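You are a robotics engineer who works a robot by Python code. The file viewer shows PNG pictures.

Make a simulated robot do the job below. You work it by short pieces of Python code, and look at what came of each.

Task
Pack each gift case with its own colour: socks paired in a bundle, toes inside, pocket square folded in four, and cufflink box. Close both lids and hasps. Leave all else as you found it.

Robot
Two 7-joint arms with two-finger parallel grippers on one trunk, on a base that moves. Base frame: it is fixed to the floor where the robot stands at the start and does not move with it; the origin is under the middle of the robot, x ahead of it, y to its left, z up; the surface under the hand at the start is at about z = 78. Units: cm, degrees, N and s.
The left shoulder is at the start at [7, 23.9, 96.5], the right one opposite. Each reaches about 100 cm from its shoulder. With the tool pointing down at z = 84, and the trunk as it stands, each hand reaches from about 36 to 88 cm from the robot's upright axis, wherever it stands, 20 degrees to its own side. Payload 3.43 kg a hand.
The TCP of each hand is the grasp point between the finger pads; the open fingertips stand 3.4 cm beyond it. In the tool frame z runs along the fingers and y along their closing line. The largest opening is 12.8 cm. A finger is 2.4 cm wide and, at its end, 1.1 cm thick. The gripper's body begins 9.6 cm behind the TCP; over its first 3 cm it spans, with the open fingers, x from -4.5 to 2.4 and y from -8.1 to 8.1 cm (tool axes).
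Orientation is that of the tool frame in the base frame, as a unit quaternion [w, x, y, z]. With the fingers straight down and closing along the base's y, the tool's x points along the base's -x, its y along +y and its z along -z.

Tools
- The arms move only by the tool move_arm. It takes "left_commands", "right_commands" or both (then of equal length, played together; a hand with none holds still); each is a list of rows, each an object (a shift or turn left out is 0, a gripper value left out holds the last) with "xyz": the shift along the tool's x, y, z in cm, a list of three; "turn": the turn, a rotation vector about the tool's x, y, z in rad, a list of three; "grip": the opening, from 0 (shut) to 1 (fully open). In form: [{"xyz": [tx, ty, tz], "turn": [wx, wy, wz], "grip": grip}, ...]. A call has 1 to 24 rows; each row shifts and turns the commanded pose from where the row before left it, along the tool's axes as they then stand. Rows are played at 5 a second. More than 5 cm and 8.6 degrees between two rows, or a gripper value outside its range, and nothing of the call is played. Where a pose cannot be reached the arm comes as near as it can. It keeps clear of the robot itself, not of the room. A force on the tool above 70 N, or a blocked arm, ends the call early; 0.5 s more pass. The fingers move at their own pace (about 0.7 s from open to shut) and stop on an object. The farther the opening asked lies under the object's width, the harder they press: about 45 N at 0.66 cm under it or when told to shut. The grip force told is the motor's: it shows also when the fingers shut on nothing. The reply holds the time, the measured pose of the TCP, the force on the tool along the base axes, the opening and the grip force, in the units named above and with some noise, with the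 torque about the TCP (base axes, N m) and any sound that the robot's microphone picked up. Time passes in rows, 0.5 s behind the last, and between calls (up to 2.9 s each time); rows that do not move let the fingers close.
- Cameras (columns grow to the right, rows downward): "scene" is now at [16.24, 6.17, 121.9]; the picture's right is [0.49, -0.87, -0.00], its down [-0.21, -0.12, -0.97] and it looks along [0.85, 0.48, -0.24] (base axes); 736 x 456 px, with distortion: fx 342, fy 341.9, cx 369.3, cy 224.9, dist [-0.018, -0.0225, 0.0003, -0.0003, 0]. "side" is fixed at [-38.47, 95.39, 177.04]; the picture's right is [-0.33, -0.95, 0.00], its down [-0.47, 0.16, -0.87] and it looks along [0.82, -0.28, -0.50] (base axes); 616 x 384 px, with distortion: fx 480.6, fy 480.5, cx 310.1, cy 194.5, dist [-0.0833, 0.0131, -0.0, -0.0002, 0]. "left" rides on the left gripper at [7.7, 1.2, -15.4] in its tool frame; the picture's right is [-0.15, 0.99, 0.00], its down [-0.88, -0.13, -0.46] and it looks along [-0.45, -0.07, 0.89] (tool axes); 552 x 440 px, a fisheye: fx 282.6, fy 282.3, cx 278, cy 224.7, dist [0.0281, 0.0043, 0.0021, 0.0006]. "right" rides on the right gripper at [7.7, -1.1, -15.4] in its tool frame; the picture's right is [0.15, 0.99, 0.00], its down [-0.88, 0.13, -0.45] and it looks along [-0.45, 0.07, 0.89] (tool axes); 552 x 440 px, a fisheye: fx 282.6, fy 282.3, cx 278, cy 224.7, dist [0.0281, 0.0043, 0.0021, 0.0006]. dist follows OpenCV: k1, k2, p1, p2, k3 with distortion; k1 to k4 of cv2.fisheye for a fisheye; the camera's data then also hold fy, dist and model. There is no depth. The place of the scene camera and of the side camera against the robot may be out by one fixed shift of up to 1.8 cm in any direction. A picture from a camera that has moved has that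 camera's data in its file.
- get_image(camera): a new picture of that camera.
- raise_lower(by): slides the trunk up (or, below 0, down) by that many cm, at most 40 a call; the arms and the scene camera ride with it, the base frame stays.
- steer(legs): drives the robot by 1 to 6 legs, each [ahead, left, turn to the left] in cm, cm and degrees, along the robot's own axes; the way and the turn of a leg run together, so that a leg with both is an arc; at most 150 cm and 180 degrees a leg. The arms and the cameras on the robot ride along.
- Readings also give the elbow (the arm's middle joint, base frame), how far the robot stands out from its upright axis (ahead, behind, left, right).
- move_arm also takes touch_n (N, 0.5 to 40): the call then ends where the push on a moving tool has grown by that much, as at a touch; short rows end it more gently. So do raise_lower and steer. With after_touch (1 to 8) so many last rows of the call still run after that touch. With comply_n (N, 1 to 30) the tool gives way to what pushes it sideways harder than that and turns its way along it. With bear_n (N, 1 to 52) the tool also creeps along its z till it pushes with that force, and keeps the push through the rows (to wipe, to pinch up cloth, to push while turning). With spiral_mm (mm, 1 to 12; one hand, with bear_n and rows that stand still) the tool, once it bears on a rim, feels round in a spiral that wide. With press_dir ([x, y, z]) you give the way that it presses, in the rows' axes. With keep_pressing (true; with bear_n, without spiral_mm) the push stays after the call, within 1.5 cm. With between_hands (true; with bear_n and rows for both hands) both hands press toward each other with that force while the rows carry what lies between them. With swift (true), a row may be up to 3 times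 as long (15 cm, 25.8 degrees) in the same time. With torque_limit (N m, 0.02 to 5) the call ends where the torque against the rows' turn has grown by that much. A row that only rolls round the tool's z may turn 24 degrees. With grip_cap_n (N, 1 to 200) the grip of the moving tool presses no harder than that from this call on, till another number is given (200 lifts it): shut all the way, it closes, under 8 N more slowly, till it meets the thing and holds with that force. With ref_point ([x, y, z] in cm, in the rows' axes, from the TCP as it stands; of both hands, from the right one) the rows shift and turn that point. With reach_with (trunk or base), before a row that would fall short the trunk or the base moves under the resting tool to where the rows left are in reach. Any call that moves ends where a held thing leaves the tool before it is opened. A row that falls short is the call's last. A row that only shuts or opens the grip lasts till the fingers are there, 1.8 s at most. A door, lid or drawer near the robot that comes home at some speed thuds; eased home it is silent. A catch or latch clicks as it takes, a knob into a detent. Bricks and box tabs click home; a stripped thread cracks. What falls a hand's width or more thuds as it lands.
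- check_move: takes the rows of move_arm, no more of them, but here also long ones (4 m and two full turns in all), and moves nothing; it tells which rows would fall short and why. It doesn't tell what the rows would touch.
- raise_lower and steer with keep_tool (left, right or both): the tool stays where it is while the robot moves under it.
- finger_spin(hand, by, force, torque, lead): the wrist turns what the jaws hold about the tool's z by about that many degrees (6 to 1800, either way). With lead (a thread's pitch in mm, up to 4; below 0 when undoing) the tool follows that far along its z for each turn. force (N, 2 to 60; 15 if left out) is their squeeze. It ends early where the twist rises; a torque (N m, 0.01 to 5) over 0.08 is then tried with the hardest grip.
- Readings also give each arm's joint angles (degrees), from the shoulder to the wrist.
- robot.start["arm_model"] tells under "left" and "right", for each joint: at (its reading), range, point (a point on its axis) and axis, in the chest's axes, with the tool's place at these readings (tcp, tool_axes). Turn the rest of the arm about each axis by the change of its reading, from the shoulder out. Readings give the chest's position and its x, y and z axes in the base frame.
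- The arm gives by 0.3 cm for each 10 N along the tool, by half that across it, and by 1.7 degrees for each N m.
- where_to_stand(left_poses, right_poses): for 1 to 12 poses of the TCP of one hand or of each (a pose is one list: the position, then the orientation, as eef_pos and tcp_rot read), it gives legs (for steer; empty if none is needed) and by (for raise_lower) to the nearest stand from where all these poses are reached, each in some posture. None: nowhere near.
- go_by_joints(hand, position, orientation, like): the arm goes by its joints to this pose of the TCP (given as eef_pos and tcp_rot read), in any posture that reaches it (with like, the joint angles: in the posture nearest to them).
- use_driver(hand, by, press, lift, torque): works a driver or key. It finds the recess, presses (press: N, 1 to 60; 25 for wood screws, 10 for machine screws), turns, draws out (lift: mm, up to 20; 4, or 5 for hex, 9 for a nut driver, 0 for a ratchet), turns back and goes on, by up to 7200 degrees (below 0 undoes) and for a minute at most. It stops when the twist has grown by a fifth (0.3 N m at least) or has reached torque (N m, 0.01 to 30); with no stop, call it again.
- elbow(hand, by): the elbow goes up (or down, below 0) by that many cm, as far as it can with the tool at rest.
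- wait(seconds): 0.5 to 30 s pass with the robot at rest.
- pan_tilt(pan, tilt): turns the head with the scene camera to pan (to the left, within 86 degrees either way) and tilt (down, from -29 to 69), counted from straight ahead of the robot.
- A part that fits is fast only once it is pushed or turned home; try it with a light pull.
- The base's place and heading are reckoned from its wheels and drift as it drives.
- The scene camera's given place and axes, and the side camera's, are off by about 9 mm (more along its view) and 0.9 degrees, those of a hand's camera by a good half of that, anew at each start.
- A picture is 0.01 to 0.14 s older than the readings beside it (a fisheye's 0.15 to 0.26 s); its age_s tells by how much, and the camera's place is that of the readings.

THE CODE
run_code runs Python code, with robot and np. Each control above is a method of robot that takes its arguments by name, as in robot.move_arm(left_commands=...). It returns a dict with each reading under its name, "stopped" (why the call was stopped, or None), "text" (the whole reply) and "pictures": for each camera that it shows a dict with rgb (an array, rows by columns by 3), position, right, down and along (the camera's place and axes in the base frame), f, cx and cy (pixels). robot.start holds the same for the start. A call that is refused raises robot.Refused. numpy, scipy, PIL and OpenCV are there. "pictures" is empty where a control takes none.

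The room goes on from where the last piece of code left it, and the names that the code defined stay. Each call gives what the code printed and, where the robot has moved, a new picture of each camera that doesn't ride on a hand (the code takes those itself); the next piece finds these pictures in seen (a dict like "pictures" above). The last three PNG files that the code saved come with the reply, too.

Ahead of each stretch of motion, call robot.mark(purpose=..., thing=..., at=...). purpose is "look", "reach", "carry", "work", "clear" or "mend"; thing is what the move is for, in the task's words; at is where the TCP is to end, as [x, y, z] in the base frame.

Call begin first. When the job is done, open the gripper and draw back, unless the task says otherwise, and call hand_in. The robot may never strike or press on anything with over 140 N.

Request:
begin()

```text
The code runs in /workdir/runs/start0.
t: 0.0
left_eef_pos: [44.37, 27.63, 100.45]
left_tcp_rot: [-0.001, -0.002, 1.0, -0.001]
left_wrist_force: [0.0, 0.0, 0.0]
left_torque: [0.0, 0.0, 0.0]
left_width: 12.78
left_grasp_force: 0.0
left_joint angles: [112.0, 51.5, -69.9, 116.7, -58.4, 115.1, -104.9]
left_elbow: [33.5, 55.6, 108.4]
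right_eef_pos: [57.07, -6.43, 94.28]
right_tcp_rot: [0.0, 0.0, 1.0, 0.0]
right_wrist_force: [0.0, 0.0, 0.0]
right_torque: [0.0, 0.0, 0.0]
right_width: 12.78
right_grasp_force: 0.0
right_joint angles: [97.6, 19.7, -66.3, 95.1, -79.8, 115.2, -100.8]
right_elbow: [47.8, -35.6, 103.2]
trunk travel left (down, up): [-44.5, 49.5]
robot x, y, heading: [-0.26, -0.16, 0.0]
stands out: [62.0, 30.0, 64.0, 43.0]
chest position: [0.39, 0.09, 96.44]
chest axes: [[1.0, 0.0, -0.0041], [0.0, 1.0, -0.0009], [0.0041, 0.0009, 1.0]]
head pan, tilt: [29.4, 13.6]
at 0 s; pictures: scene, side
```

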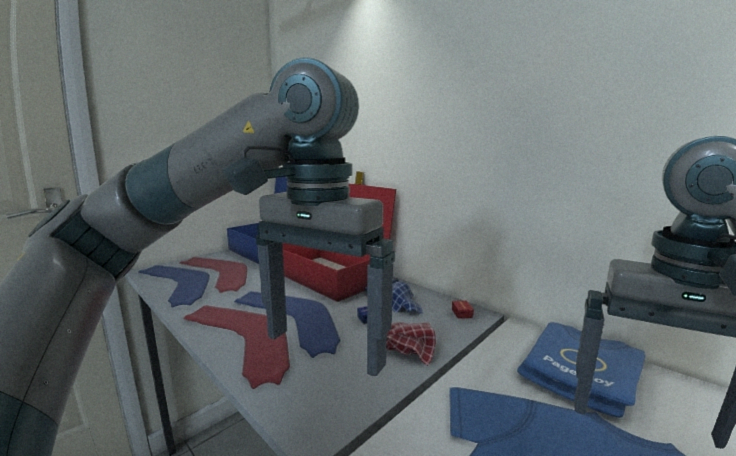

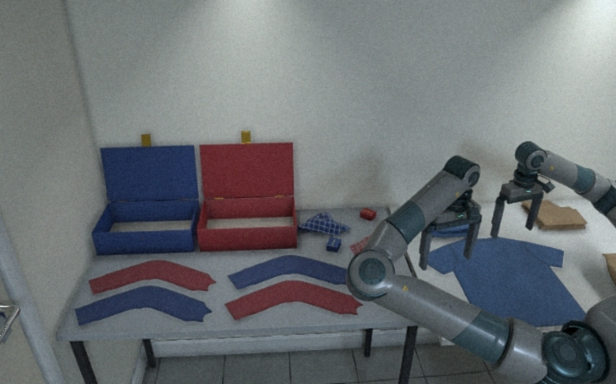

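```python
import cv2, json
from PIL import Image
print(robot.start.keys())
for k,v in robot.start.items():
    if k not in('pictures','text'): print(k, v)
P=robot.start['pictures']
for k,v in P.items():
    print(k,{a:b for a,b in v.items() if a!='rgb'})
def save(rgb,name,scale=2,crop=None):
    im=Image.fromarray(np.asarray(rgb).astype(np.uint8))
    if crop: im=im.crop(crop)
    im=im.resize((int(im.width*scale),int(im.height*scale)),Image.LANCZOS)
    im.save(name)
save(P['side']['rgb'],'side.png',4,(40,110,440,360))
save(P['scene']['rgb'],'scene.png',3.5,(110,150,530,420))
```

```text
dict_keys(['stopped', 'text', 't', 'left_eef_pos', 'left_tcp_rot', 'left_wrist_force', 'left_torque', 'left_width', 'left_grasp_force', 'left_joint angles', 'left_elbow', 'right_eef_pos', 'right_tcp_rot', 'right_wrist_force', 'right_torque', 'right_width', 'right_grasp_force', 'right_joint angles', 'right_elbow', 'trunk travel left (down, up)', 'robot x, y, heading', 'stands out', 'chest position', 'chest axes', 'head pan, tilt', 'pictures', 'arm_model'])
stopped None
t 0.0
left_eef_pos [44.37, 27.63, 100.45]
left_tcp_rot [-0.001, -0.002, 1.0, -0.001]
left_wrist_force [0.0, 0.0, 0.0]
left_torque [0.0, 0.0, 0.0]
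left_width 12.78
left_grasp_force 0.0
left_joint angles [112.0, 51.5, -69.9, 116.7, -58.4, 115.1, -104.9]
left_elbow [33.5, 55.6, 108.4]
right_eef_pos [57.07, -6.43, 94.28]
right_tcp_rot [0.0, 0.0, 1.0, 0.0]
right_wrist_force [0.0, 0.0, 0.0]
right_torque [0.0, 0.0, 0.0]
right_width 12.78
right_grasp_force 0.0
right_joint angles [97.6, 19.7, -66.3, 95.1, -79.8, 115.2, -100.8]
right_elbow [47.8, -35.6, 103.2]
trunk travel left (down, up) [-44.5, 49.5]
robot x, y, heading [-0.26, -0.16, 0.0]
stands out [62.0, 30.0, 64.0, 43.0]
chest position [0.39, 0.09, 96.44]
chest axes [[1.0, 0.0, -0.0041], [0.0, 1.0, -0.0009], [0.0041, 0.0009, 1.0]]
head pan, tilt [29.4, 13.6]
arm_model {'left': {'at': [112.0, 51.5, -69.91, 116.7, -58.41, 115.1, -104.88], 'range': [[-66.0, 170.0], [-23.0, 147.0], [-147.0, 147.0], [2.0, 144.0], [-164.0, 164.0], [-115.0, 115.0], [-172.0, 172.0]], 'point': [[6.61, 16.24, 0.08], [6.61, 23.85, 0.09], [14.01, 33.91, 3.12], [33.09, 55.46, 12.15], [38.08, 47.46, 18.3], [43.41, 27.45, 28.05], [43.44, 27.45, 22.55]], 'axis': [[0.0, -1.0, -0.0009], [-0.3784, -0.0009, 0.9256], [-0.5763, -0.7823, -0.2363], [0.6043, -0.2131, -0.7678], [-0.2327, 0.8744, -0.4259], [0.9657, 0.2597, 0.0057], [-0.0059, 0.0002, 1.0]], 'slides': [False, False, False, False, False, False, False], 'tcp': [43.55, 27.45, 4.45], 'tool_axes': [[-1.0, -0.0031, -0.0059], [-0.0031, 1.0, -0.0003], [0.0059, -0.0002, -1.0]]}, 'right': {'at': [97.61, 19.73, -66.3, 95.08, -79.81, 115.19, -100.85], 'range': [[-66.0, 170.0], [-23.0, 147.0], [-147.0, 147.0], [2.0, 144.0], [-164.0, 164.0], [-115.0, 115.0], [-172.0, 172.0]], 'point': [[6.61, -16.42, 0.05], [6.61, -24.04, 0.04], [18.59, -28.37, 1.69], [47.38, -35.69, 6.97], [52.29, -26.97, 12.12], [56.13, -6.64, 21.92], [56.17, -6.64, 16.42]], 'axis': [[0.0, -1.0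, -0.0009], [0.1365, 0.0009, -0.9906], [0.9325, -0.3376, 0.1281], [-0.2593, -0.3791, 0.8883], [0.1678, 0.8881, 0.428], [-0.982, 0.1888, -0.0069], [0.0073, 0.0014, -1.0]], 'slides': [False, False, False, False, False, False, False], 'tcp': [56.3, -6.61, -1.68], 'tool_axes': [[-1.0, 0.0007, -0.0073], [0.0006, 1.0, 0.0014], [0.0073, 0.0014, -1.0]]}}
scene {'position': array([ 16.24,   6.17, 121.9 ]), 'right': array([ 0.4911, -0.8711, -0.0012]), 'down': array([-0.2084, -0.1162, -0.9711]), 'along': array([ 0.8458,  0.4772, -0.2385]), 'f': 342.0, 'cx': 369.3, 'cy': 224.9, 'fy': 341.9, 'dist': array([-0.018 , -0.0225,  0.0003, -0.0003,  0.    ]), 'model': 'radial', 'age_s': 0.101}
right {'position': array([ 49.26,  -7.58, 109.63]), 'right': array([-1.450e-01,  9.894e-01,  1.000e-04]), 'down': array([0.8807, 0.129 , 0.4557]), 'along': array([ 0.4509,  0.0662, -0.8901]), 'f': 282.6, 'cx': 278.0, 'cy': 224.7, 'fy': 282.3, 'dist': array([0.0281, 0.0043, 0.0021, 0.0006]), 'model': 'fisheye', 'age_s': 0.227}
left {'position': array([ 36.66,  28.77, 115.82]), 'right': array([ 0.144 ,  0.9896, -0.0017]), 'down': array([ 0.8814, -0.1274,  0.4548]), 'along': array([ 0.4498, -0.067 , -0.8906]), 'f': 282.6, 'cx': 278.0, 'cy': 224.7, 'fy': 282.3, 'dist': array([0.0281, 0.0043, 0.0021, 0.0006]), 'model': 'fisheye', 'age_s': 0.173}
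side {'position': array([-38.47,  95.39, 177.04]), 'right': array([-0.3254, -0.9456,  0.    ]), 'down': array([-0.4723,  0.1625, -0.8663]), 'along': array([ 0.8192, -0.2819, -0.4995]), 'f': 480.6, 'cx': 310.1, 'cy': 194.5, 'fy': 480.5, 'dist': array([-0.0833,  0.0131, -0.    , -0.0002,  0.    ]), 'model': 'radial', 'age_s': 0.094}
at 0 s; pictures: side.png, scene.png
```

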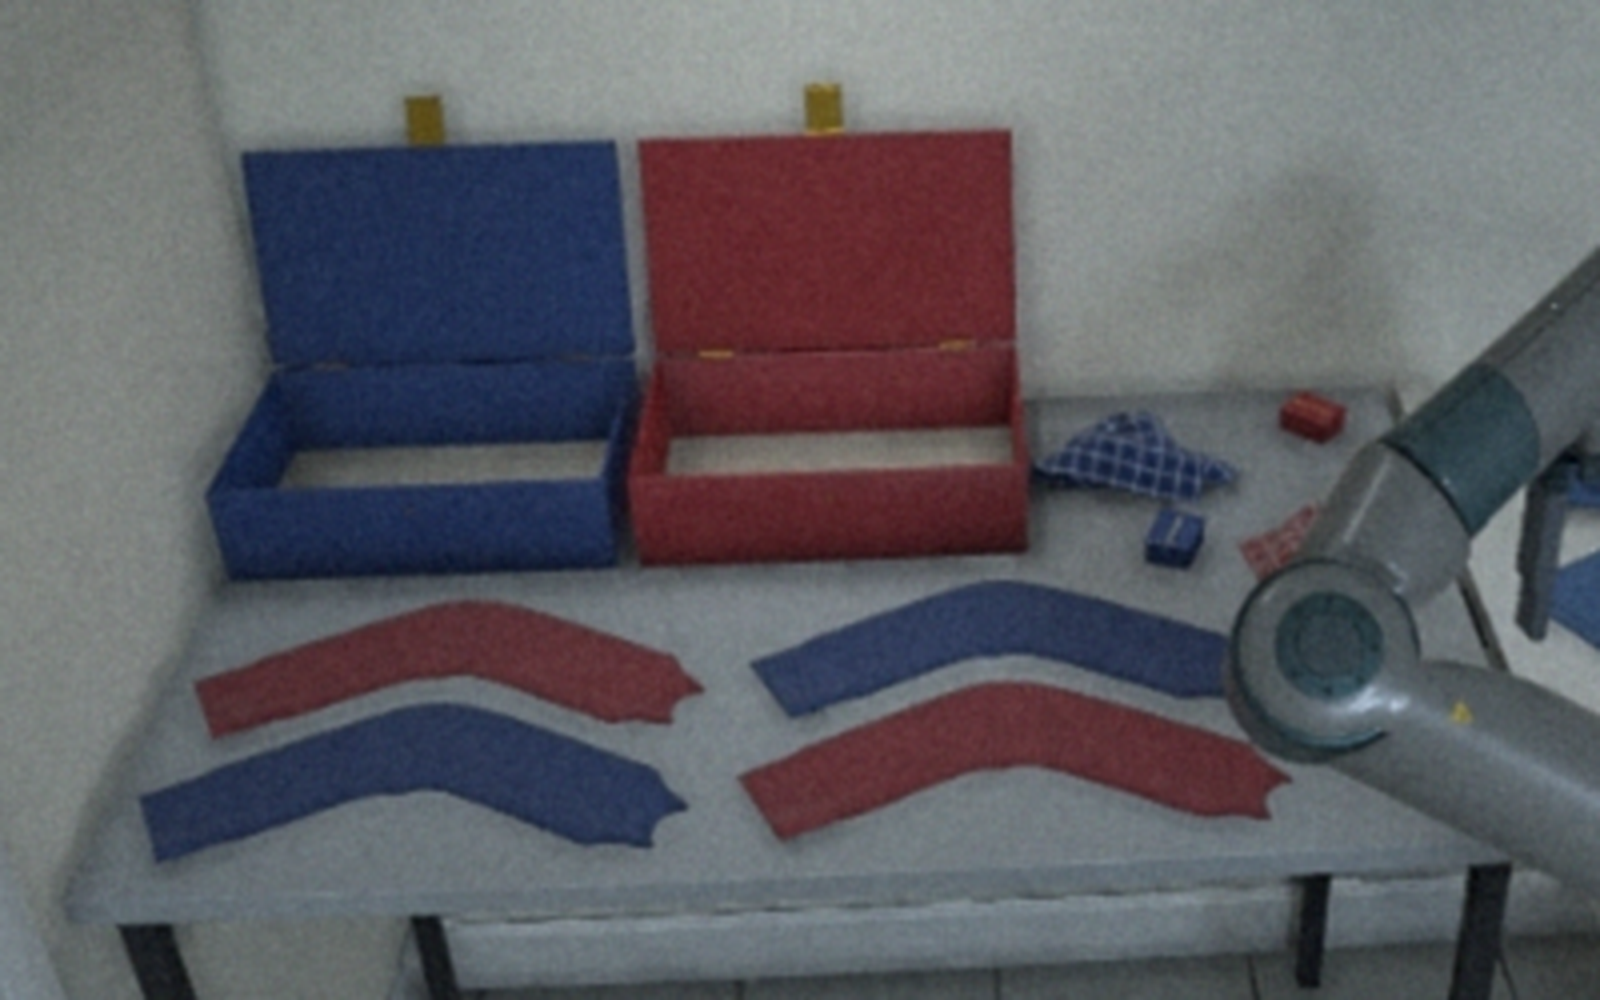

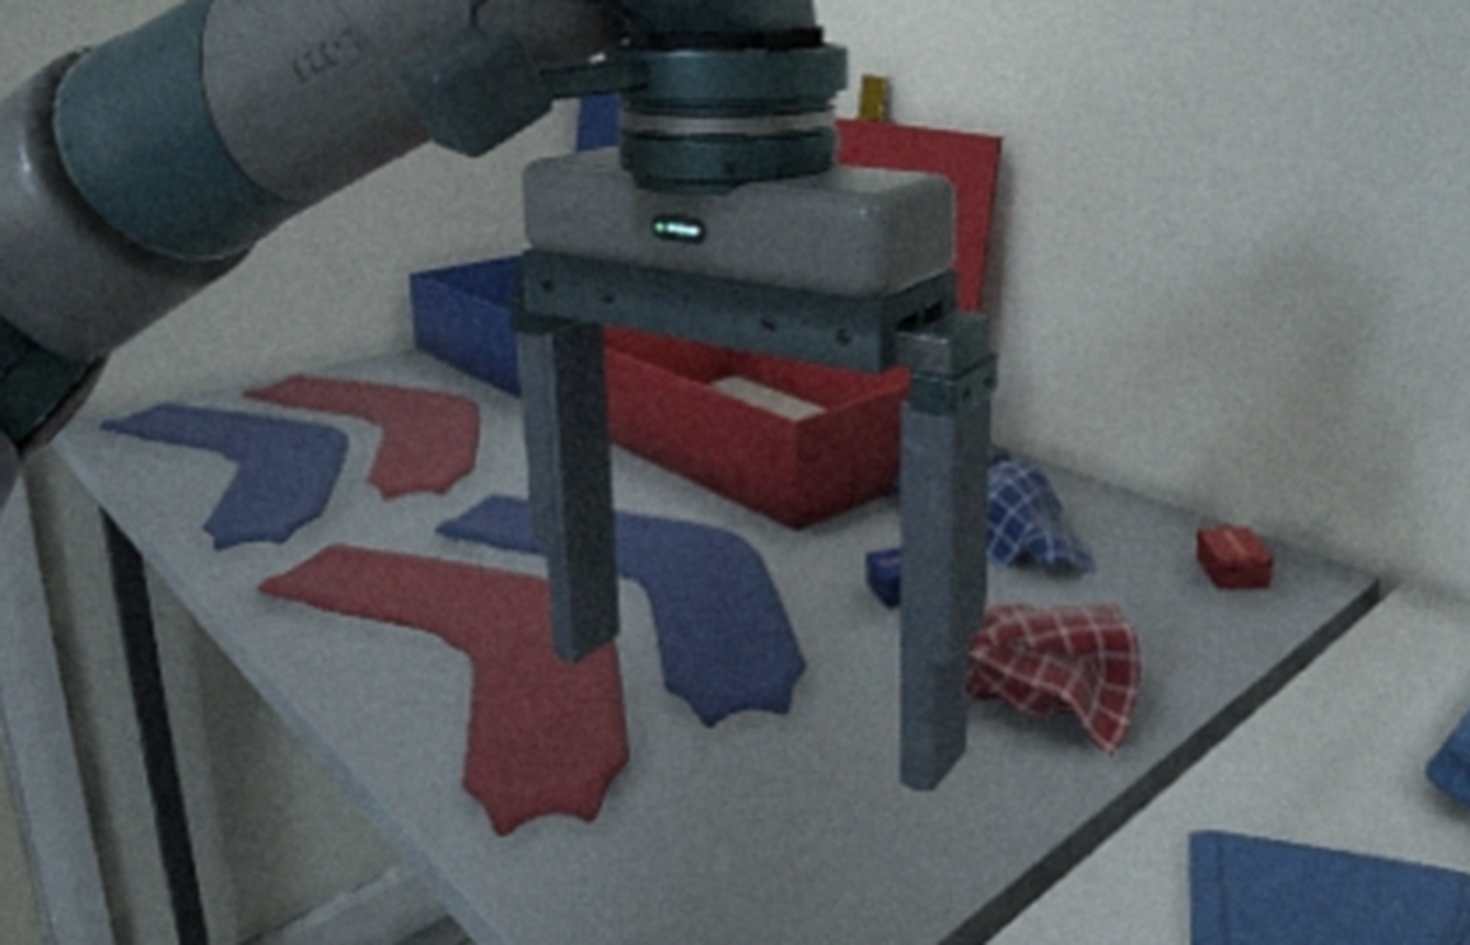

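```python
from scipy.spatial.transform import Rotation as Rot
def ray(c,u,v):
    K=np.array([[c['f'],0,c['cx']],[0,c.get('fy',c['f']),c['cy']],[0,0,1.]])
    p=np.array([[[u,v]]],float)
    if c['model']=='fisheye':
        n=cv2.fisheye.undistortPoints(p,K,np.array(c['dist'],float))[0,0]
    else:
        n=cv2.undistortPoints(p,K,np.array(c['dist'],float))[0,0]
    d=n[0]*np.array(c['right'])+n[1]*np.array(c['down'])+np.array(c['along'])
    return np.array(c['position'],float),d/np.linalg.norm(d)
def hit(c,u,v,z):
    o,d=ray(c,u,v); return o+d*(z-o[2])/d[2]
def proj(c,pts):
    pts=np.atleast_2d(np.array(pts,float))
    R=np.array([c['right'],c['down'],c['along']],float)
    q=(pts-np.array(c['position']))@R.T
    K=np.array([[c['f'],0,c['cx']],[0,c.get('fy',c['f']),c['cy']],[0,0,1.]])
    if c['model']=='fisheye':
        r=np.hypot(q[:,0],q[:,1]); th=np.arctan2(r,q[:,2]); k=c['dist']
        td=th*(1+k[0]*th**2+k[1]*th**4+k[2]*th**6+k[3]*th**8)
        s=td/np.maximum(r,1e-9)
        return np.stack([K[0,0]*q[:,0]*s+K[0,2],K[1,1]*q[:,1]*s+K[1,2]],1)
    uv,_=cv2.projectPoints(q.reshape(-1,1,3),np.zeros(3),np.zeros(3),K,np.array(c['dist'],float))
    return uv.reshape(-1,2)
def tri(obs):
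    A=np.zeros((3,3));b=np.zeros(3);rs=[]
    for c,u,v in obs:
        o,d=ray(c,u,v);M=np.eye(3)-np.outer(d,d);A+=M;b+=M@o;rs.append((o,d))
    p=np.linalg.solve(A,b)
    return p,[float(np.linalg.norm(np.cross(p-o,d))) for o,d in rs]
np.set_printoptions(precision=2,suppress=True,linewidth=160)
S=P['side'];C=P['scene']
s=lambda x,y:(S,40+x/4-.5,110+y/4-.5)
c=lambda x,y:(C,110+x/3.5-.5,150+y/3.5-.5)
for n,a,b in [('table far right',s(1393,388),c(1380,580)),('red case front right bottom',s(1027,551),c(800,528)),('red case fr top',s(1028,465),c(798,421)),
 ('red lid top right',s(1010,130),c(1002,137)),('blue case fl top',s(207,493),c(411,274)),('redsock near toe',s(1270,820),c(502,836)),('red near cuff',s(785,840),c(260,588)),
 ('blue near cuff',s(157,862),c(100,427)),('red box',s(1312,408),c(1235,545)),('hasp red',s(822,84),c(874,76))]:
    print(n,*tri([a,b]))
def topview(c,z,x0,x1,y0,y1,res=10,grid=5):
    xs=np.arange(x1,x0,-1/res);ys=np.arange(y1,y0,-1/res)
    X,Y=np.meshgrid(xs,ys,indexing='ij')
    pts=np.stack([X.ravel(),Y.ravel(),np.full(X.size,z)],1)
    uv=proj(c,pts).astype(np.float32)
    behind=((pts-np.array(c['position']))@np.array(c['along']))<=0
    uv[behind]=-10
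    im=cv2.remap(np.asarray(c['rgb']).astype(np.uint8),uv[:,0].reshape(X.shape),uv[:,1].reshape(X.shape),cv2.INTER_CUBIC)
    im=np.ascontiguousarray(im)
    if grid:
        ov=im.copy()
        for x in np.arange(np.ceil(x0/grid)*grid,x1,grid):
            r=int(round((x1-x)*res));cv2.line(ov,(0,r),(im.shape[1],r),(255,255,0),1)
        for y in np.arange(np.ceil(y0/grid)*grid,y1,grid):
            r=int(round((y1-y)*res));cv2.line(ov,(r,0),(r,im.shape[0]),(255,255,0),1)
        im=cv2.addWeighted(ov,.25,im,.75,0)
        for x in np.arange(np.ceil(x0/grid)*grid,x1,grid):
            r=int(round((x1-x)*res));cv2.putText(im,'%g'%x,(2,r+4),0,.45,(255,255,0),1)
        for y in np.arange(np.ceil(y0/grid)*grid,y1,grid):
            r=int(round((y1-y)*res));cv2.putText(im,'%g'%y,(r-10,12),0,.45,(255,255,0),1)
    return im
Image.fromarray(topview(S,78,25,110,10,145,10,10)).save('top_side.png')
L=robot.get_image(camera='left');print(L.keys())
im=np.hstack([P['left']['rgb'],P['right']['rgb']]);save(im,'hands.png',1.5)
```

```text
table far right [102.41  14.92  79.06] [0.5854338733491433, 0.5854338733491776]
red case front right bottom [88.44 56.68 79.2 ] [0.5338765483527718, 0.5338765483528023]
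red case fr top [88.26 56.55 88.24] [0.40913503282397806, 0.4091350328239459]
red lid top right [111.8   50.54 107.87] [0.29146458811107157, 0.2914645881110577]
blue case fl top [104.56 121.62  88.68] [0.7843755186211667, 0.7843755186211531]
redsock near toe [51.81 50.04 79.31] [0.6087901487516607, 0.6087901487516565]
red near cuff [60.07 83.2  80.28] [0.5734333051493393, 0.5734333051493341]
blue near cuff [ 70.8  125.22  80.62] [0.7414281850504499, 0.7414281850504852]
red box [99.59 25.   80.58] [0.503360119375849, 0.5033601193758371]
hasp red [116.33  66.27 112.41] [0.501906142655011, 0.5019061426550203]
dict_keys(['stopped', 'text', 'taken', 'pictures'])
at 0 s; pictures: top_side.png, hands.png
```

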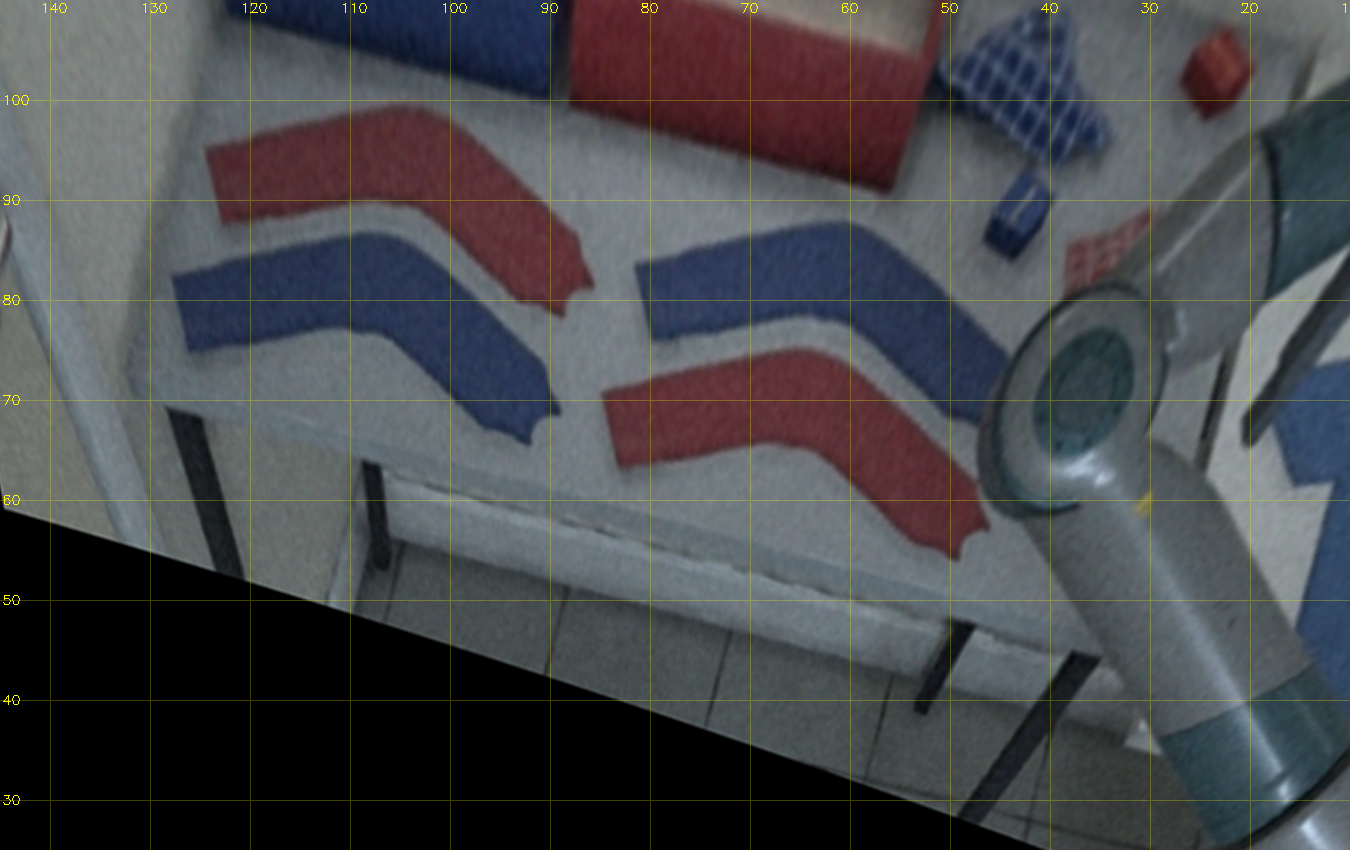

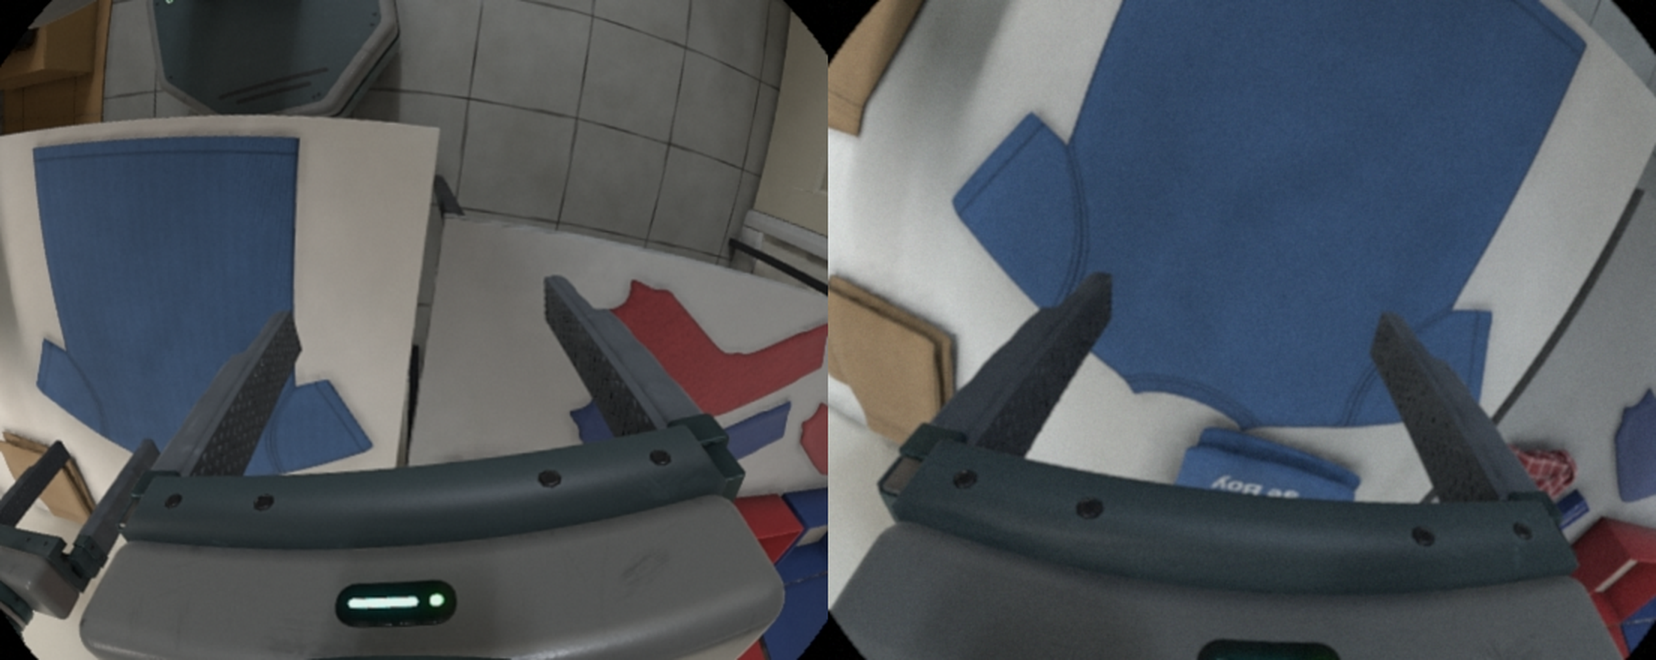

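```python
Lc=P['left']
a=topview(Lc,0,-60,120,-60,180,4,20);b=topview(Lc,78,-10,110,-40,140,6,10)
Image.fromarray(a).save('floor.png');Image.fromarray(b).save('tab.png')
im=np.vstack([cv2.resize(P['side']['rgb'],(1472,918),interpolation=cv2.INTER_CUBIC),cv2.resize(P['scene']['rgb'],(1472,912),interpolation=cv2.INTER_CUBIC)]);save(im,'both.png',1)
import inspect
print([m for m in dir(robot) if not m.startswith('_')])
```

```text
['Refused', 'start']
at 0 s; pictures: floor.png, tab.png, both.png
```

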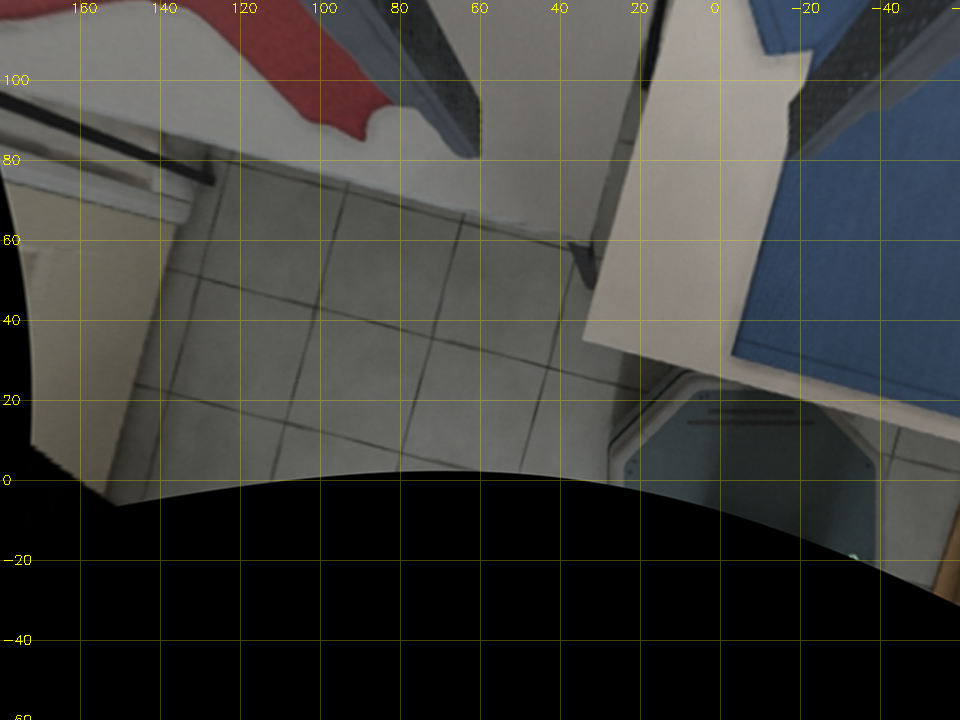

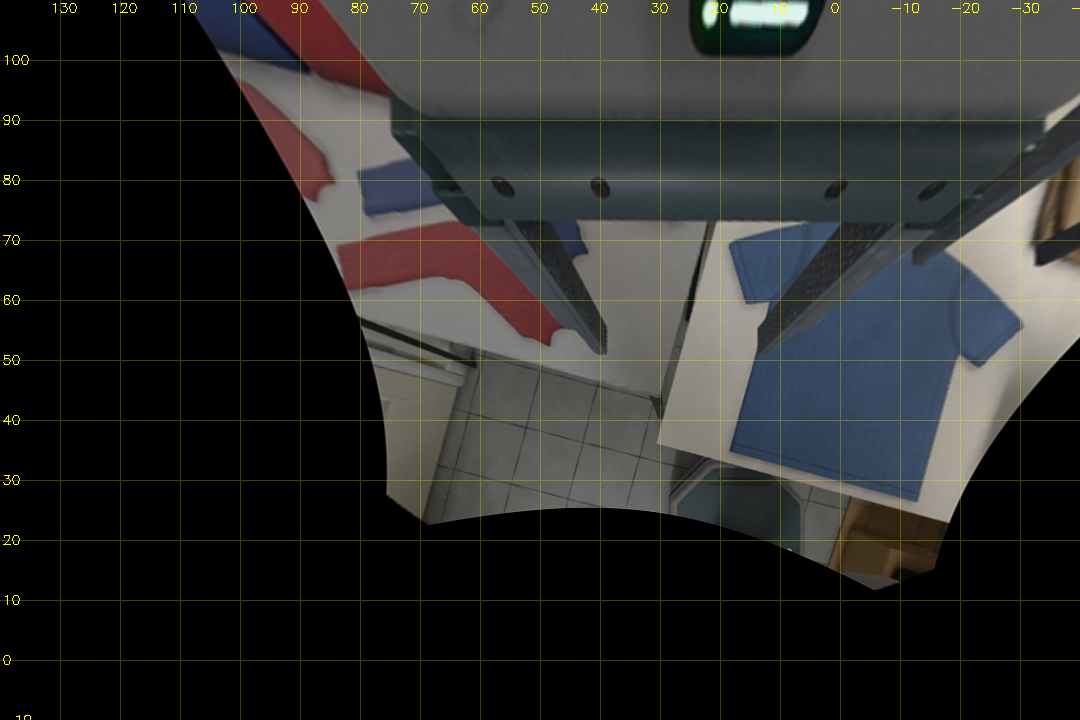

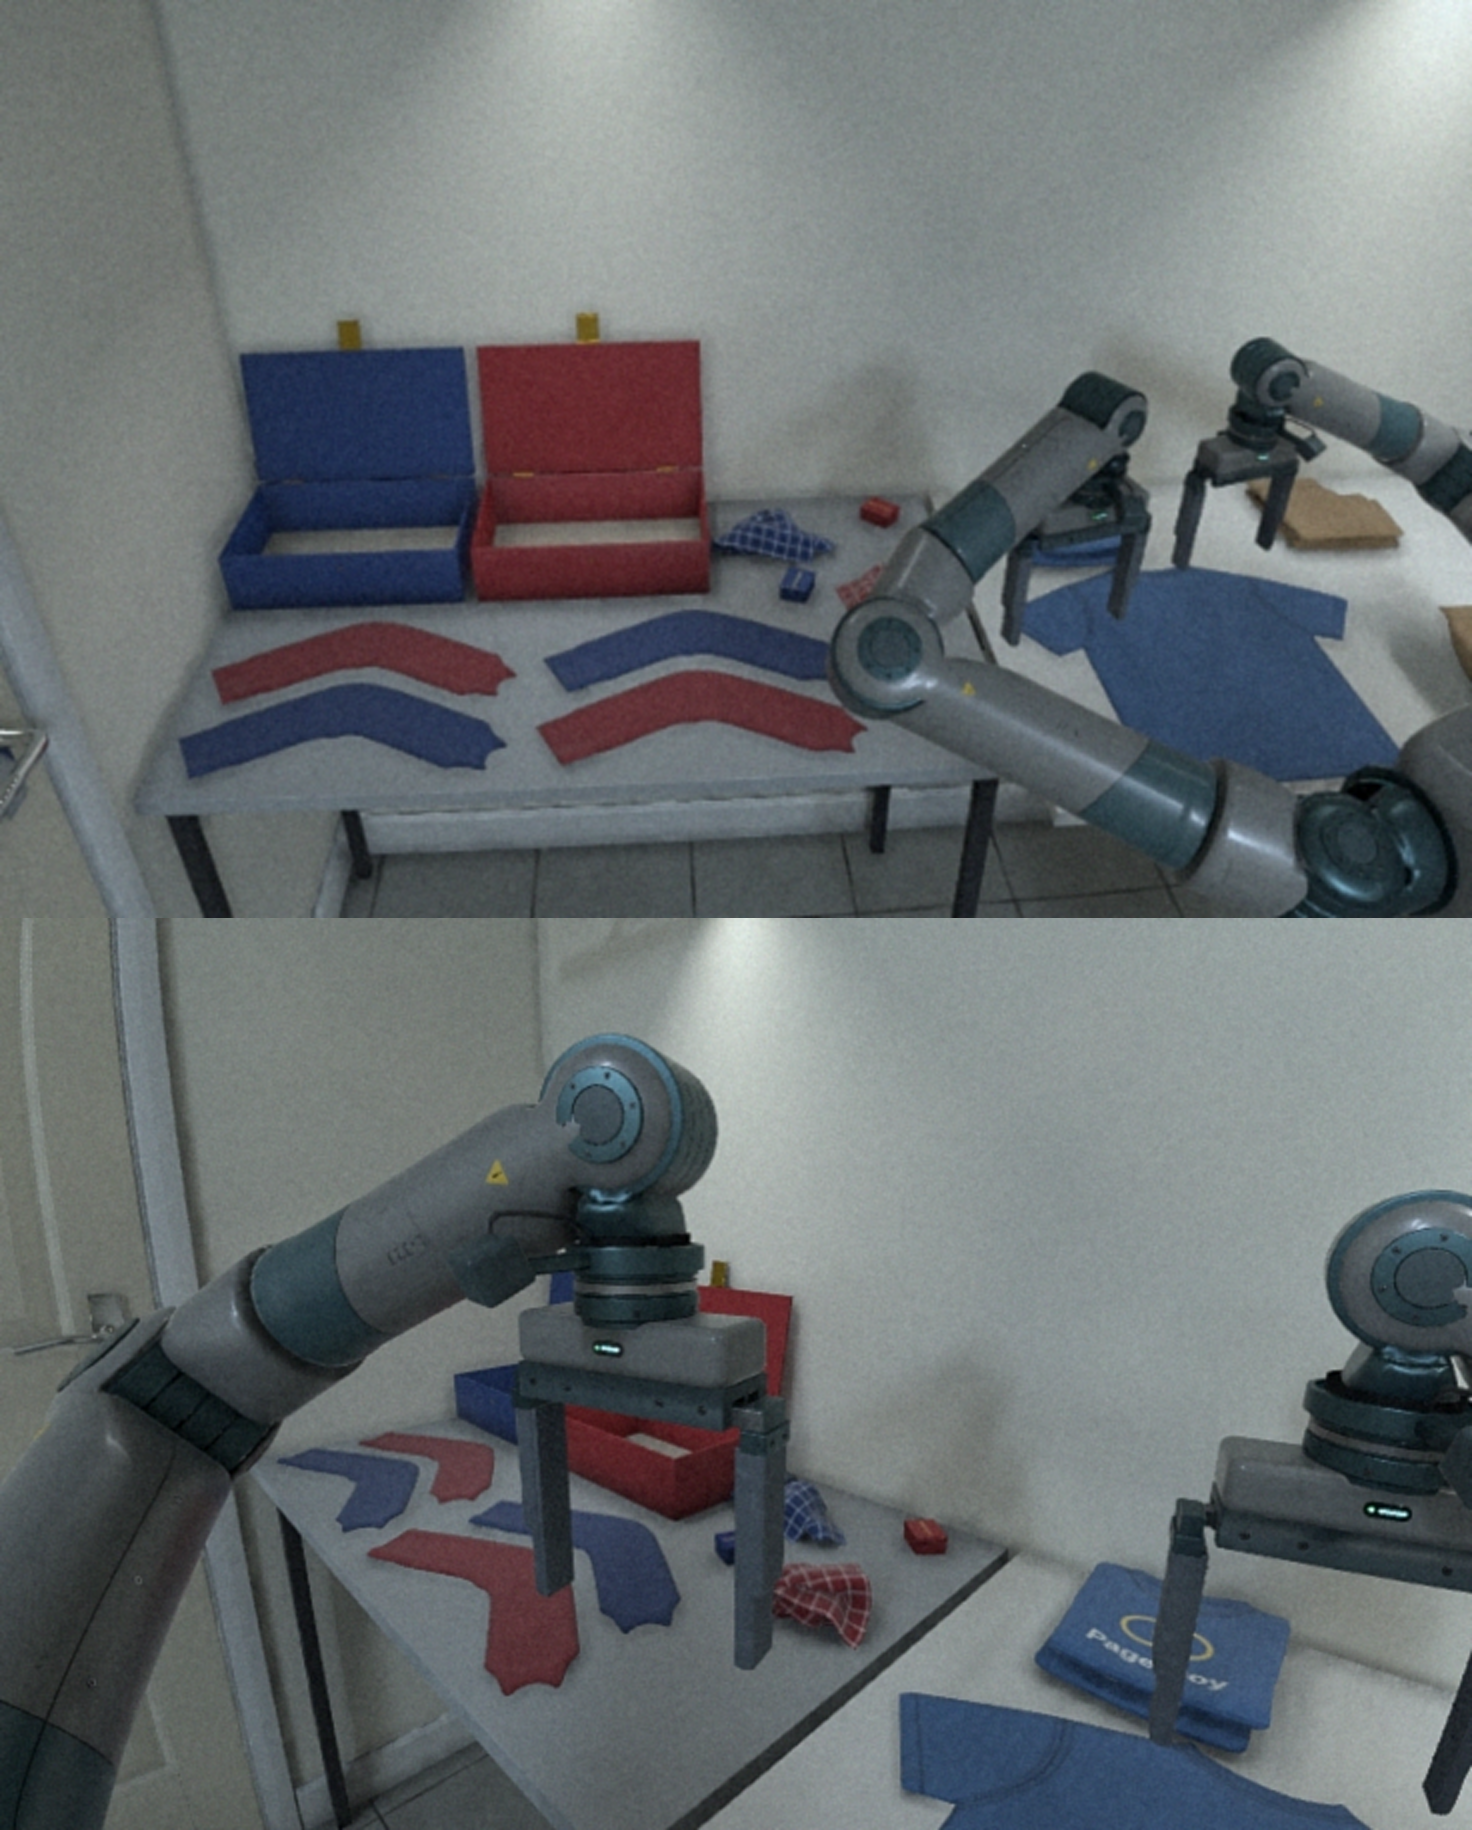

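```python
AM=robot.start['arm_model']
from scipy.optimize import least_squares
TH=np.radians(-14.5)
def Rz(a): return Rot.from_euler('z',a).as_matrix()
RT=Rz(TH)
def T2B(p): return RT@np.array(p,float)
def B2T(p): return np.array(p,float)@RT
def q2R(q): return Rot.from_quat([q[1],q[2],q[3],q[0]]).as_matrix()
def R2q(R):
    x,y,z,w=Rot.from_matrix(R).as_quat(); return [float(w),float(x),float(y),float(z)]
def rod(a,t):
    K=np.array([[0,-a[2],a[1]],[a[2],0,-a[0]],[-a[1],a[0],0]]);return np.eye(3)+np.sin(t)*K+(1-np.cos(t))*K@K
def fk(h,q):
    m=AM[h];R=np.eye(3);t=np.zeros(3);pts=[]
    for i in range(7):
        a=np.array(m['axis'][i]);a=a/np.linalg.norm(a);p=np.array(m['point'][i])
        pts.append(R@p+t)
        Ri=rod(a,np.radians(q[i]-m['at'][i]));t=t+R@(p-Ri@p);R=R@Ri
    return R@np.array(m['tcp'])+t,R@np.array(m['tool_axes']).T,np.array(pts)
def ik(h,p,R,q0,w=0.002,elb=None):
    rg=np.array(AM[h]['range']);q0=np.clip(np.array(q0,float),rg[:,0]+.01,rg[:,1]-.01)
    def f(q):
        pp,RR,pts=fk(h,q)
        r=[pp-p,Rot.from_matrix(R.T@RR).as_rotvec()*30,w*(q-q0)]
        if elb is not None: r.append([0.02*(pts[3][2]-elb)])
        return np.concatenate(r)
    s=least_squares(f,q0,bounds=(rg[:,0],rg[:,1]));return s.x,np.linalg.norm(s.fun[:6])
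D0=np.array([[-1,0,0],[0,1,0],[0,0,-1.]])
def Rtool(yaw=0,tilt=0,tdir=0):
    # in the table frame; yaw about z; the fingers' tips lean by tilt toward the direction tdir (deg from u)
    ax=np.array([np.sin(np.radians(tdir)),-np.cos(np.radians(tdir)),0])
    return rod(ax,np.radians(tilt))@Rz(np.radians(yaw))@D0
print(Rtool(0,20,90)[:,2])
print('handle',*tri([(S,20,369*1-58),(C,52,205)]))
print('handle',B2T(tri([(S,8,318),(C,52,207)])[0]))
for (u0,v0,hz) in [(5,80,122),(5,85,122),(10,82,125),(10,85,130)]:
  print('stand',u0,v0,hz)
  for h,p,R in [('left',(43,139,82),Rtool(90,15,90)),('left',(57,139,82),Rtool(90,15,90)),('right',(43,107,82),Rtool(90)),('right',(57,107,82),Rtool(90)),('left',(82,128,86),Rtool(0)),('left',(50,95,82),Rtool(0)),('right',(50,62,82),Rtool(0))]:
    out=[]
    for ez in(-25,-10,5):
        q,e=ik(h,np.array(p)-[u0,v0,hz],R,AM[h]['at'],w=0.0002,elb=ez);el=fk(h,q)[2][3]+[u0,v0,hz]
        out.append('%s e%.1f %s'%(np.round(el).astype(int),e,np.round(q).astype(int)))
    print(h,p,*out,sep=' | ')
```

```text
[ 0.    0.34 -0.94]
handle [ 52.51 130.6  105.02] [0.11465516170305699, 0.11465516170303745]
handle [ 17.91 142.57 103.78]
stand 5 80 122
left | (43, 139, 82) | [ 11 139  97] e0.0 [ -10   53   13  117 -138  110  -80] | [ 13 146 112] e0.0 [ -14   77   -5  117 -123   87  -60] | [ 17 146 122] e0.0 [ 115   86 -147  117 -117   70  -51]
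left | (57, 139, 82) | [ 24 136  97] e0.0 [  20   50   -9   96 -143  109  -84] | [ 26 143 112] e0.0 [  49   70  -64   96 -118   85  -64] | [ 32 141 126] e0.0 [ 109   63 -147   96 -100   57  -55]
right | (43, 107, 82) | [ 45  74 101] e0.0 [  58  -20  -86   82 -123  100 -172] | [ 49  74 112] e0.0 [  76  -21 -104   82 -102   80 -164] | [ 49  76 116] e0.0 [  83  -23 -110   82  -94   72 -163]
right | (57, 107, 82) | [ 50  74 119] e4.3 [  87  -21 -115   71  -90   65 -172] | [ 50  74 119] e4.3 [  87  -21 -115   71  -90   65 -172] | [ 50  74 119] e4.3 [  87  -21 -115   71  -90   65 -172]
left | (82, 128, 86) | [ 47 127 116] e1.7 [  80   37  -93   44  -90   78 -172] | [ 47 127 116] e1.7 [  81   37  -93   44  -90   77 -172] | [ 47 127 116] e1.7 [  81   37  -94   44  -90   77 -172]
left | (50, 95, 82) | [ 39 126  97] e0.0 [  45   34  -62  124 -122  108 -105] | [ 46 128 112] e0.0 [  74   38 -100  124 -111   81  -92] | [ 51 121 127] e0.0 [ 100   27 -134  124 -106   52  -82]
right | (50, 62, 82) | [37 32 97] e0.0 [  42   38  -59  124 -121  108 -109] | [ 44  29 112] e0.0 [  73   43  -99  124 -111   81  -95] | [ 49  36 127] e0.0 [ 101   31 -136  124 -106   52  -85]
stand 5 85 122
left | (43, 139, 82) | [ 12 144  97] e0.0 [  -7   54    5  123 -137  112  -71] | [ 15 150 112] e0.0 [   2   78  -23  123 -124   89  -51] | [ 21 151 123] e0.0 [ 112   81 -147  123 -118   70  -40]
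left | (57, 139, 82) | [ 25 141  97] e0.0 [  22   50  -15  101 -141  111  -76] | [ 27 148 112] e0.0 [  54   68  -70  101 -118   87  -57] | [ 34 145 127] e0.0 [ 108   60 -147  101 -101   58  -46]
right | (43, 107, 82) | [45 74 98] e0.0 [  54  -13  -82   92 -126  106 -172] | [ 51  75 112] e0.0 [  77  -15 -104   92 -103   80 -161] | [ 50  80 125] e0.0 [  97  -23 -123   92  -83   54 -159]
right | (57, 107, 82) | [ 52  75 120] e3.2 [  88  -16 -116   78  -90   64 -172] | [ 52  75 120] e3.2 [  89  -16 -116   78  -90   64 -172] | [ 52  75 120] e3.2 [  89  -16 -116   78  -90   64 -172]
left | (82, 128, 86) | [ 48 129 114] e0.1 [  76   33  -78   41 -101   84 -172] | [ 49 129 114] e0.0 [  77   33  -82   41  -98   83 -172] | [ 49 129 118] e0.0 [  84   33 -104   41  -80   75 -172]
left | (50, 95, 82) | [ 42 127  97] e0.0 [  48   28  -67  121 -122  108 -100] | [ 49 128 112] e0.0 [  75   31 -101  121 -110   81  -87] | [ 53 121 127] e0.0 [ 100   20 -132  121 -104   52  -78]
right | (50, 62, 82) | [34 34 97] e0.0 [  37   43  -51  125 -121  108 -115] | [ 40  30 112] e0.0 [  71   50  -96  125 -112   81 -102] | [ 46  36 127] e0.0 [ 102   38 -138  125 -107   52  -91]
stand 10 82 125
left | (43, 139, 82) | [ 10 140 100] e0.0 [ -21   52   16  123 -140  105  -76] | [ 14 148 115] e0.0 [ -31   76    5  123 -128   83  -55] | [ 19 149 123] e0.0 [ 109   90 -147  123 -125   69  -45]
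left | (57, 139, 82) | [ 24 140 100] e0.0 [  10   53   -8  104 -140  105  -77] | [ 28 146 115] e0.0 [  42   74  -63  104 -120   82  -57] | [ 35 145 128] e0.0 [ 106   67 -147  104 -109   57  -46]
right | (43, 107, 82) | [ 48  74 100] e0.0 [  51  -17  -88   90 -128  103 -168] | [ 54  76 115] e0.0 [  76  -21 -110   90 -103   75 -154] | [ 54  77 118] e0.0 [  81  -23 -114   90  -99   70 -153]
right | (57, 107, 82) | [ 55  76 120] e1.5 [  84  -20 -116   74  -91   65 -172] | [ 55  76 120] e1.5 [  84  -21 -117   74  -90   64 -172] | [ 55  76 120] e1.5 [  85  -21 -117   74  -90   64 -172]
left | (82, 128, 86) | [ 48 130 109] e0.0 [  59   37  -46   56 -123   94 -172] | [ 49 132 115] e0.0 [  71   42  -78   56 -101   82 -167] | [ 53 129 126] e0.0 [  95   36 -138   56  -57   57 -172]
left | (50, 95, 82) | [ 44 128 100] e0.0 [  46   35  -73  128 -125  103  -96] | [ 52 127 115] e0.0 [  76   34 -110  128 -117   76  -81] | [ 58 117 130] e0.0 [ 100   18 -142  128 -117   46  -64]
right | (50, 62, 82) | [ 38  31 100] e0.0 [  38   43  -63  131 -125  103 -106] | [ 47  30 115] e0.0 [  73   45 -107  131 -118   76  -90] | [ 55  39 130] e0.0 [ 101   29 -146  131 -120   46  -71]
stand 10 85 130
left | (43, 139, 82) | [ 11 143 105] e0.0 [ -20   53    5  122 -143   99  -69] | [ 19 151 120] e0.0 [  -5   79  -33  122 -133   76  -45] | [ 27 151 129] e0.0 [  96   79 -147  122 -131   61  -30]
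left | (57, 139, 82) | [ 25 143 105] e0.0 [  11   54  -19  103 -140   98  -70] | [ 31 148 120] e0.0 [  53   70  -85  103 -122   74  -50] | [ 39 145 131] e0.0 [  98   61 -147  103 -112   52  -37]
right | (43, 107, 82) | [ 49  74 105] e0.0 [  53  -13  -96   91 -126   94 -165] | [ 54  79 120] e0.0 [  77  -20 -119   91 -104   66 -152] | [ 54  80 123] e0.0 [  82  -23 -124   92  -99   60 -151]
right | (57, 107, 82) | [ 56  78 123] e1.2 [  83  -19 -123   75  -91   58 -172] | [ 56  78 124] e1.2 [  83  -20 -124   75  -90   58 -172] | [ 56  78 124] e1.2 [  83  -20 -124   75  -90   57 -172]
left | (82, 128, 86) | [ 48 130 110] e0.0 [  54   33  -41   54 -129   92 -172] | [ 50 134 120] e0.0 [  73   39  -92   54  -93   72 -164] | [ 54 129 129] e0.0 [  92   31 -144   54  -51   51 -172]
left | (50, 95, 82) | [ 45 129 105] e0.0 [  48   32  -83  122 -128   94  -93] | [ 55 125 120] e0.0 [  77   26 -120  122 -120   68  -75] | [ 59 114 132] e0.0 [  96    9 -147  122 -121   40  -56]
right | (50, 62, 82) | [ 35  32 105] e0.0 [  34   47  -65  126 -130   95 -111] | [ 46  32 120] e0.0 [  74   47 -116  126 -123   68  -92] | [ 54  39 130] e0.0 [  95   33 -147  126 -126   46  -74]
at 0 s; pictures: none, as the robot has not moved
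```

```python
im=cv2.resize(P['side']['rgb'],None,fx=3,fy=3,interpolation=cv2.INTER_CUBIC)
im=np.clip(im.astype(float)*1.5,0,255).astype(np.uint8)
for (u,v),col in [((38.5,43),(255,255,0)),((30,35),(255,0,0)),((33,31),(0,255,0))]:
    for z in range(0,79,6):
        p=proj(S,T2B((u,v,z)))[0];cv2.circle(im,(int(p[0]*3+1),int(p[1]*3+1)),3,col,-1)
Image.fromarray(im[600:,900:]).save('a.png')
save(np.clip(Lc['rgb'].astype(float)*1.5,0,255),'b.png',4,(150,0,450,220))
```

```text
at 0 s; pictures: a.png, b.png
```

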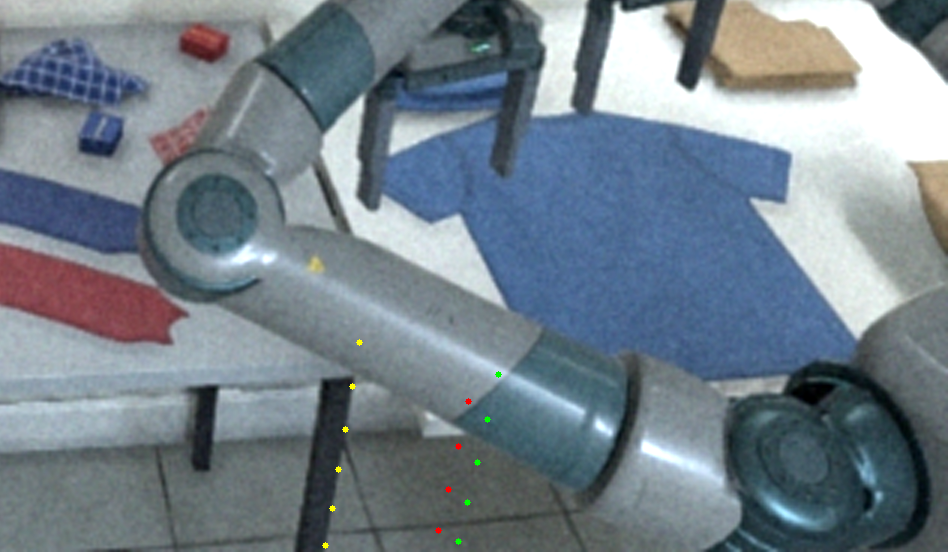

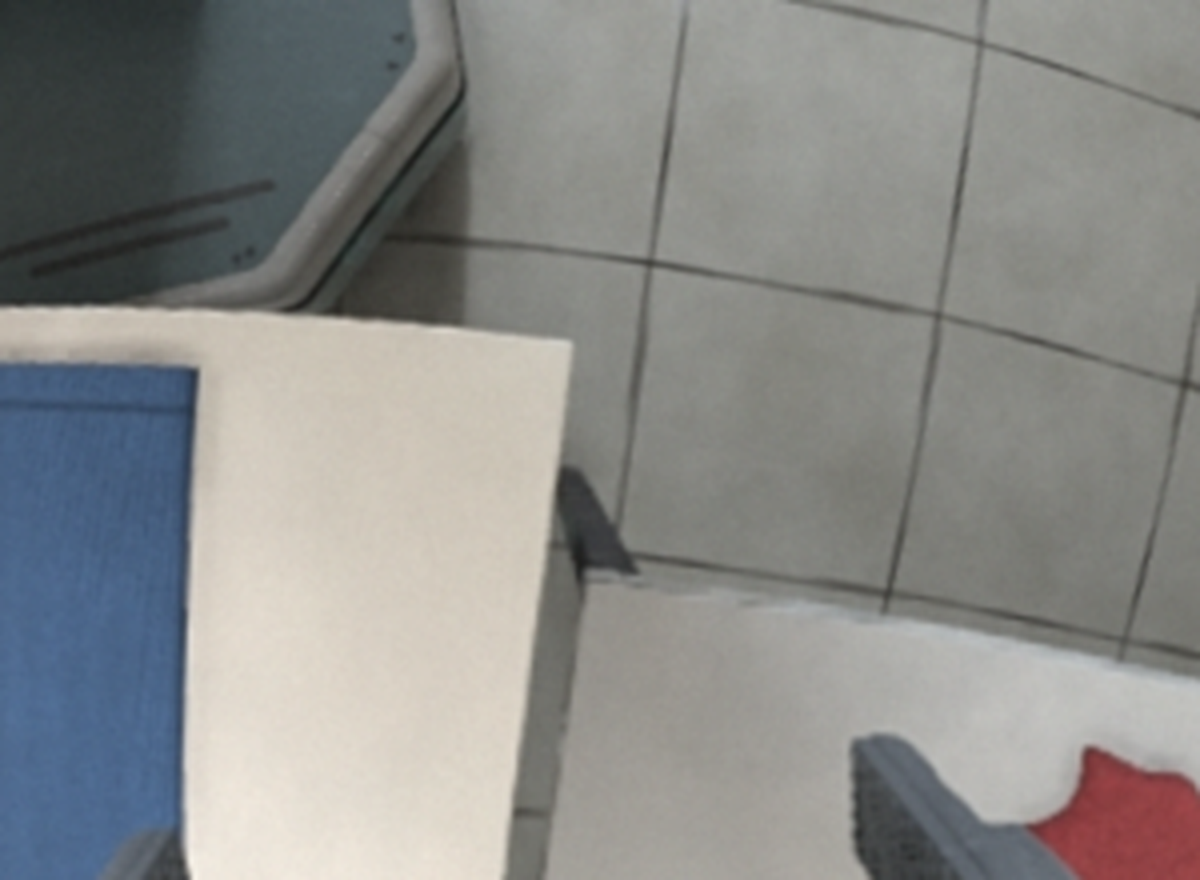

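```python
ST={}
def upd(r,show=True):
    for k,v in r.items():
        if k not in('pictures','text'): ST[k]=v
    if show:
        if r.get('stopped'): print('STOPPED',r['stopped'])
    return r
upd(robot.start)
def status():
    for h in('left','right'):
        print(h,'T',B2T(ST[h+'_eef_pos']),'w',ST[h+'_width'],'g',ST[h+'_grasp_force'],'F',ST[h+'_wrist_force'],'elb',B2T(ST[h+'_elbow']),'q',ST[h+'_joint angles'])
    x,y,hd=ST['robot x, y, heading'];print('base',B2T((x,y,0))[:2],hd,'chest z',ST['chest position'][2],'t',ST['t'])
robot.mark(purpose='reach',thing='socks',at=[float(a) for a in T2B((63,70,118))])
r=upd(robot.raise_lower(by=24))
r=upd(robot.steer(legs=[[15.8,75.0,-14.5]]));print(r['text'])
r=upd(robot.pan_tilt(pan=8,tilt=54))
status()
```

```text
t: 7.8
left_eef_pos: [73.65, 85.73, 124.51]
left_tcp_rot: [-0.001, 0.123, 0.992, -0.001]
left_wrist_force: [0.3, 0.0, -0.1]
left_torque: [0.01, 0.04, 0.01]
left_width: 12.78
left_grasp_force: 0.0
left_joint angles: [112.0, 51.4, -69.8, 116.8, -58.2, 115.1, -104.7]
left_elbow: [70.1, 115.5, 132.4]
right_eef_pos: [77.58, 49.6, 118.32]
right_tcp_rot: [-0.001, 0.124, 0.992, 0.0]
right_wrist_force: [0.3, -0.1, -0.3]
right_torque: [0.01, 0.06, 0.01]
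right_width: 12.78
right_grasp_force: 0.0
right_joint angles: [97.6, 19.8, -66.2, 95.2, -79.7, 115.3, -100.7]
right_elbow: [61.5, 23.7, 127.2]
trunk travel left (down, up): [-68.5, 25.5]
robot x, y, heading: [24.42, 70.19, -14.4]
stands out: [62.0, 30.0, 63.0, 43.0]
chest position: [24.35, 69.93, 120.44]
chest axes: [[0.9691, -0.2465, -0.0037], [0.2465, 0.9691, -0.0003], [0.0036, -0.0006, 1.0]]
head pan, tilt: [29.4, 13.6]
left T [ 49.92 101.58 124.45] w 12.78 g 0.1 F [0.2, -0.1, -0.8] elb [ 38.92 129.47 132.4 ] q [111.9, 51.5, -69.8, 116.8, -58.3, 115.1, -104.8]
right T [ 62.76  67.58 118.29] w 12.78 g 0.1 F [-0.3, -0.1, -0.6] elb [ 53.61  38.34 127.2 ] q [97.6, 19.7, -66.2, 95.1, -79.7, 115.3, -100.7]
base [ 6.07 74.07] -14.4 chest z 120.43 t 9.3
at 9 s; pictures: scene, side
```

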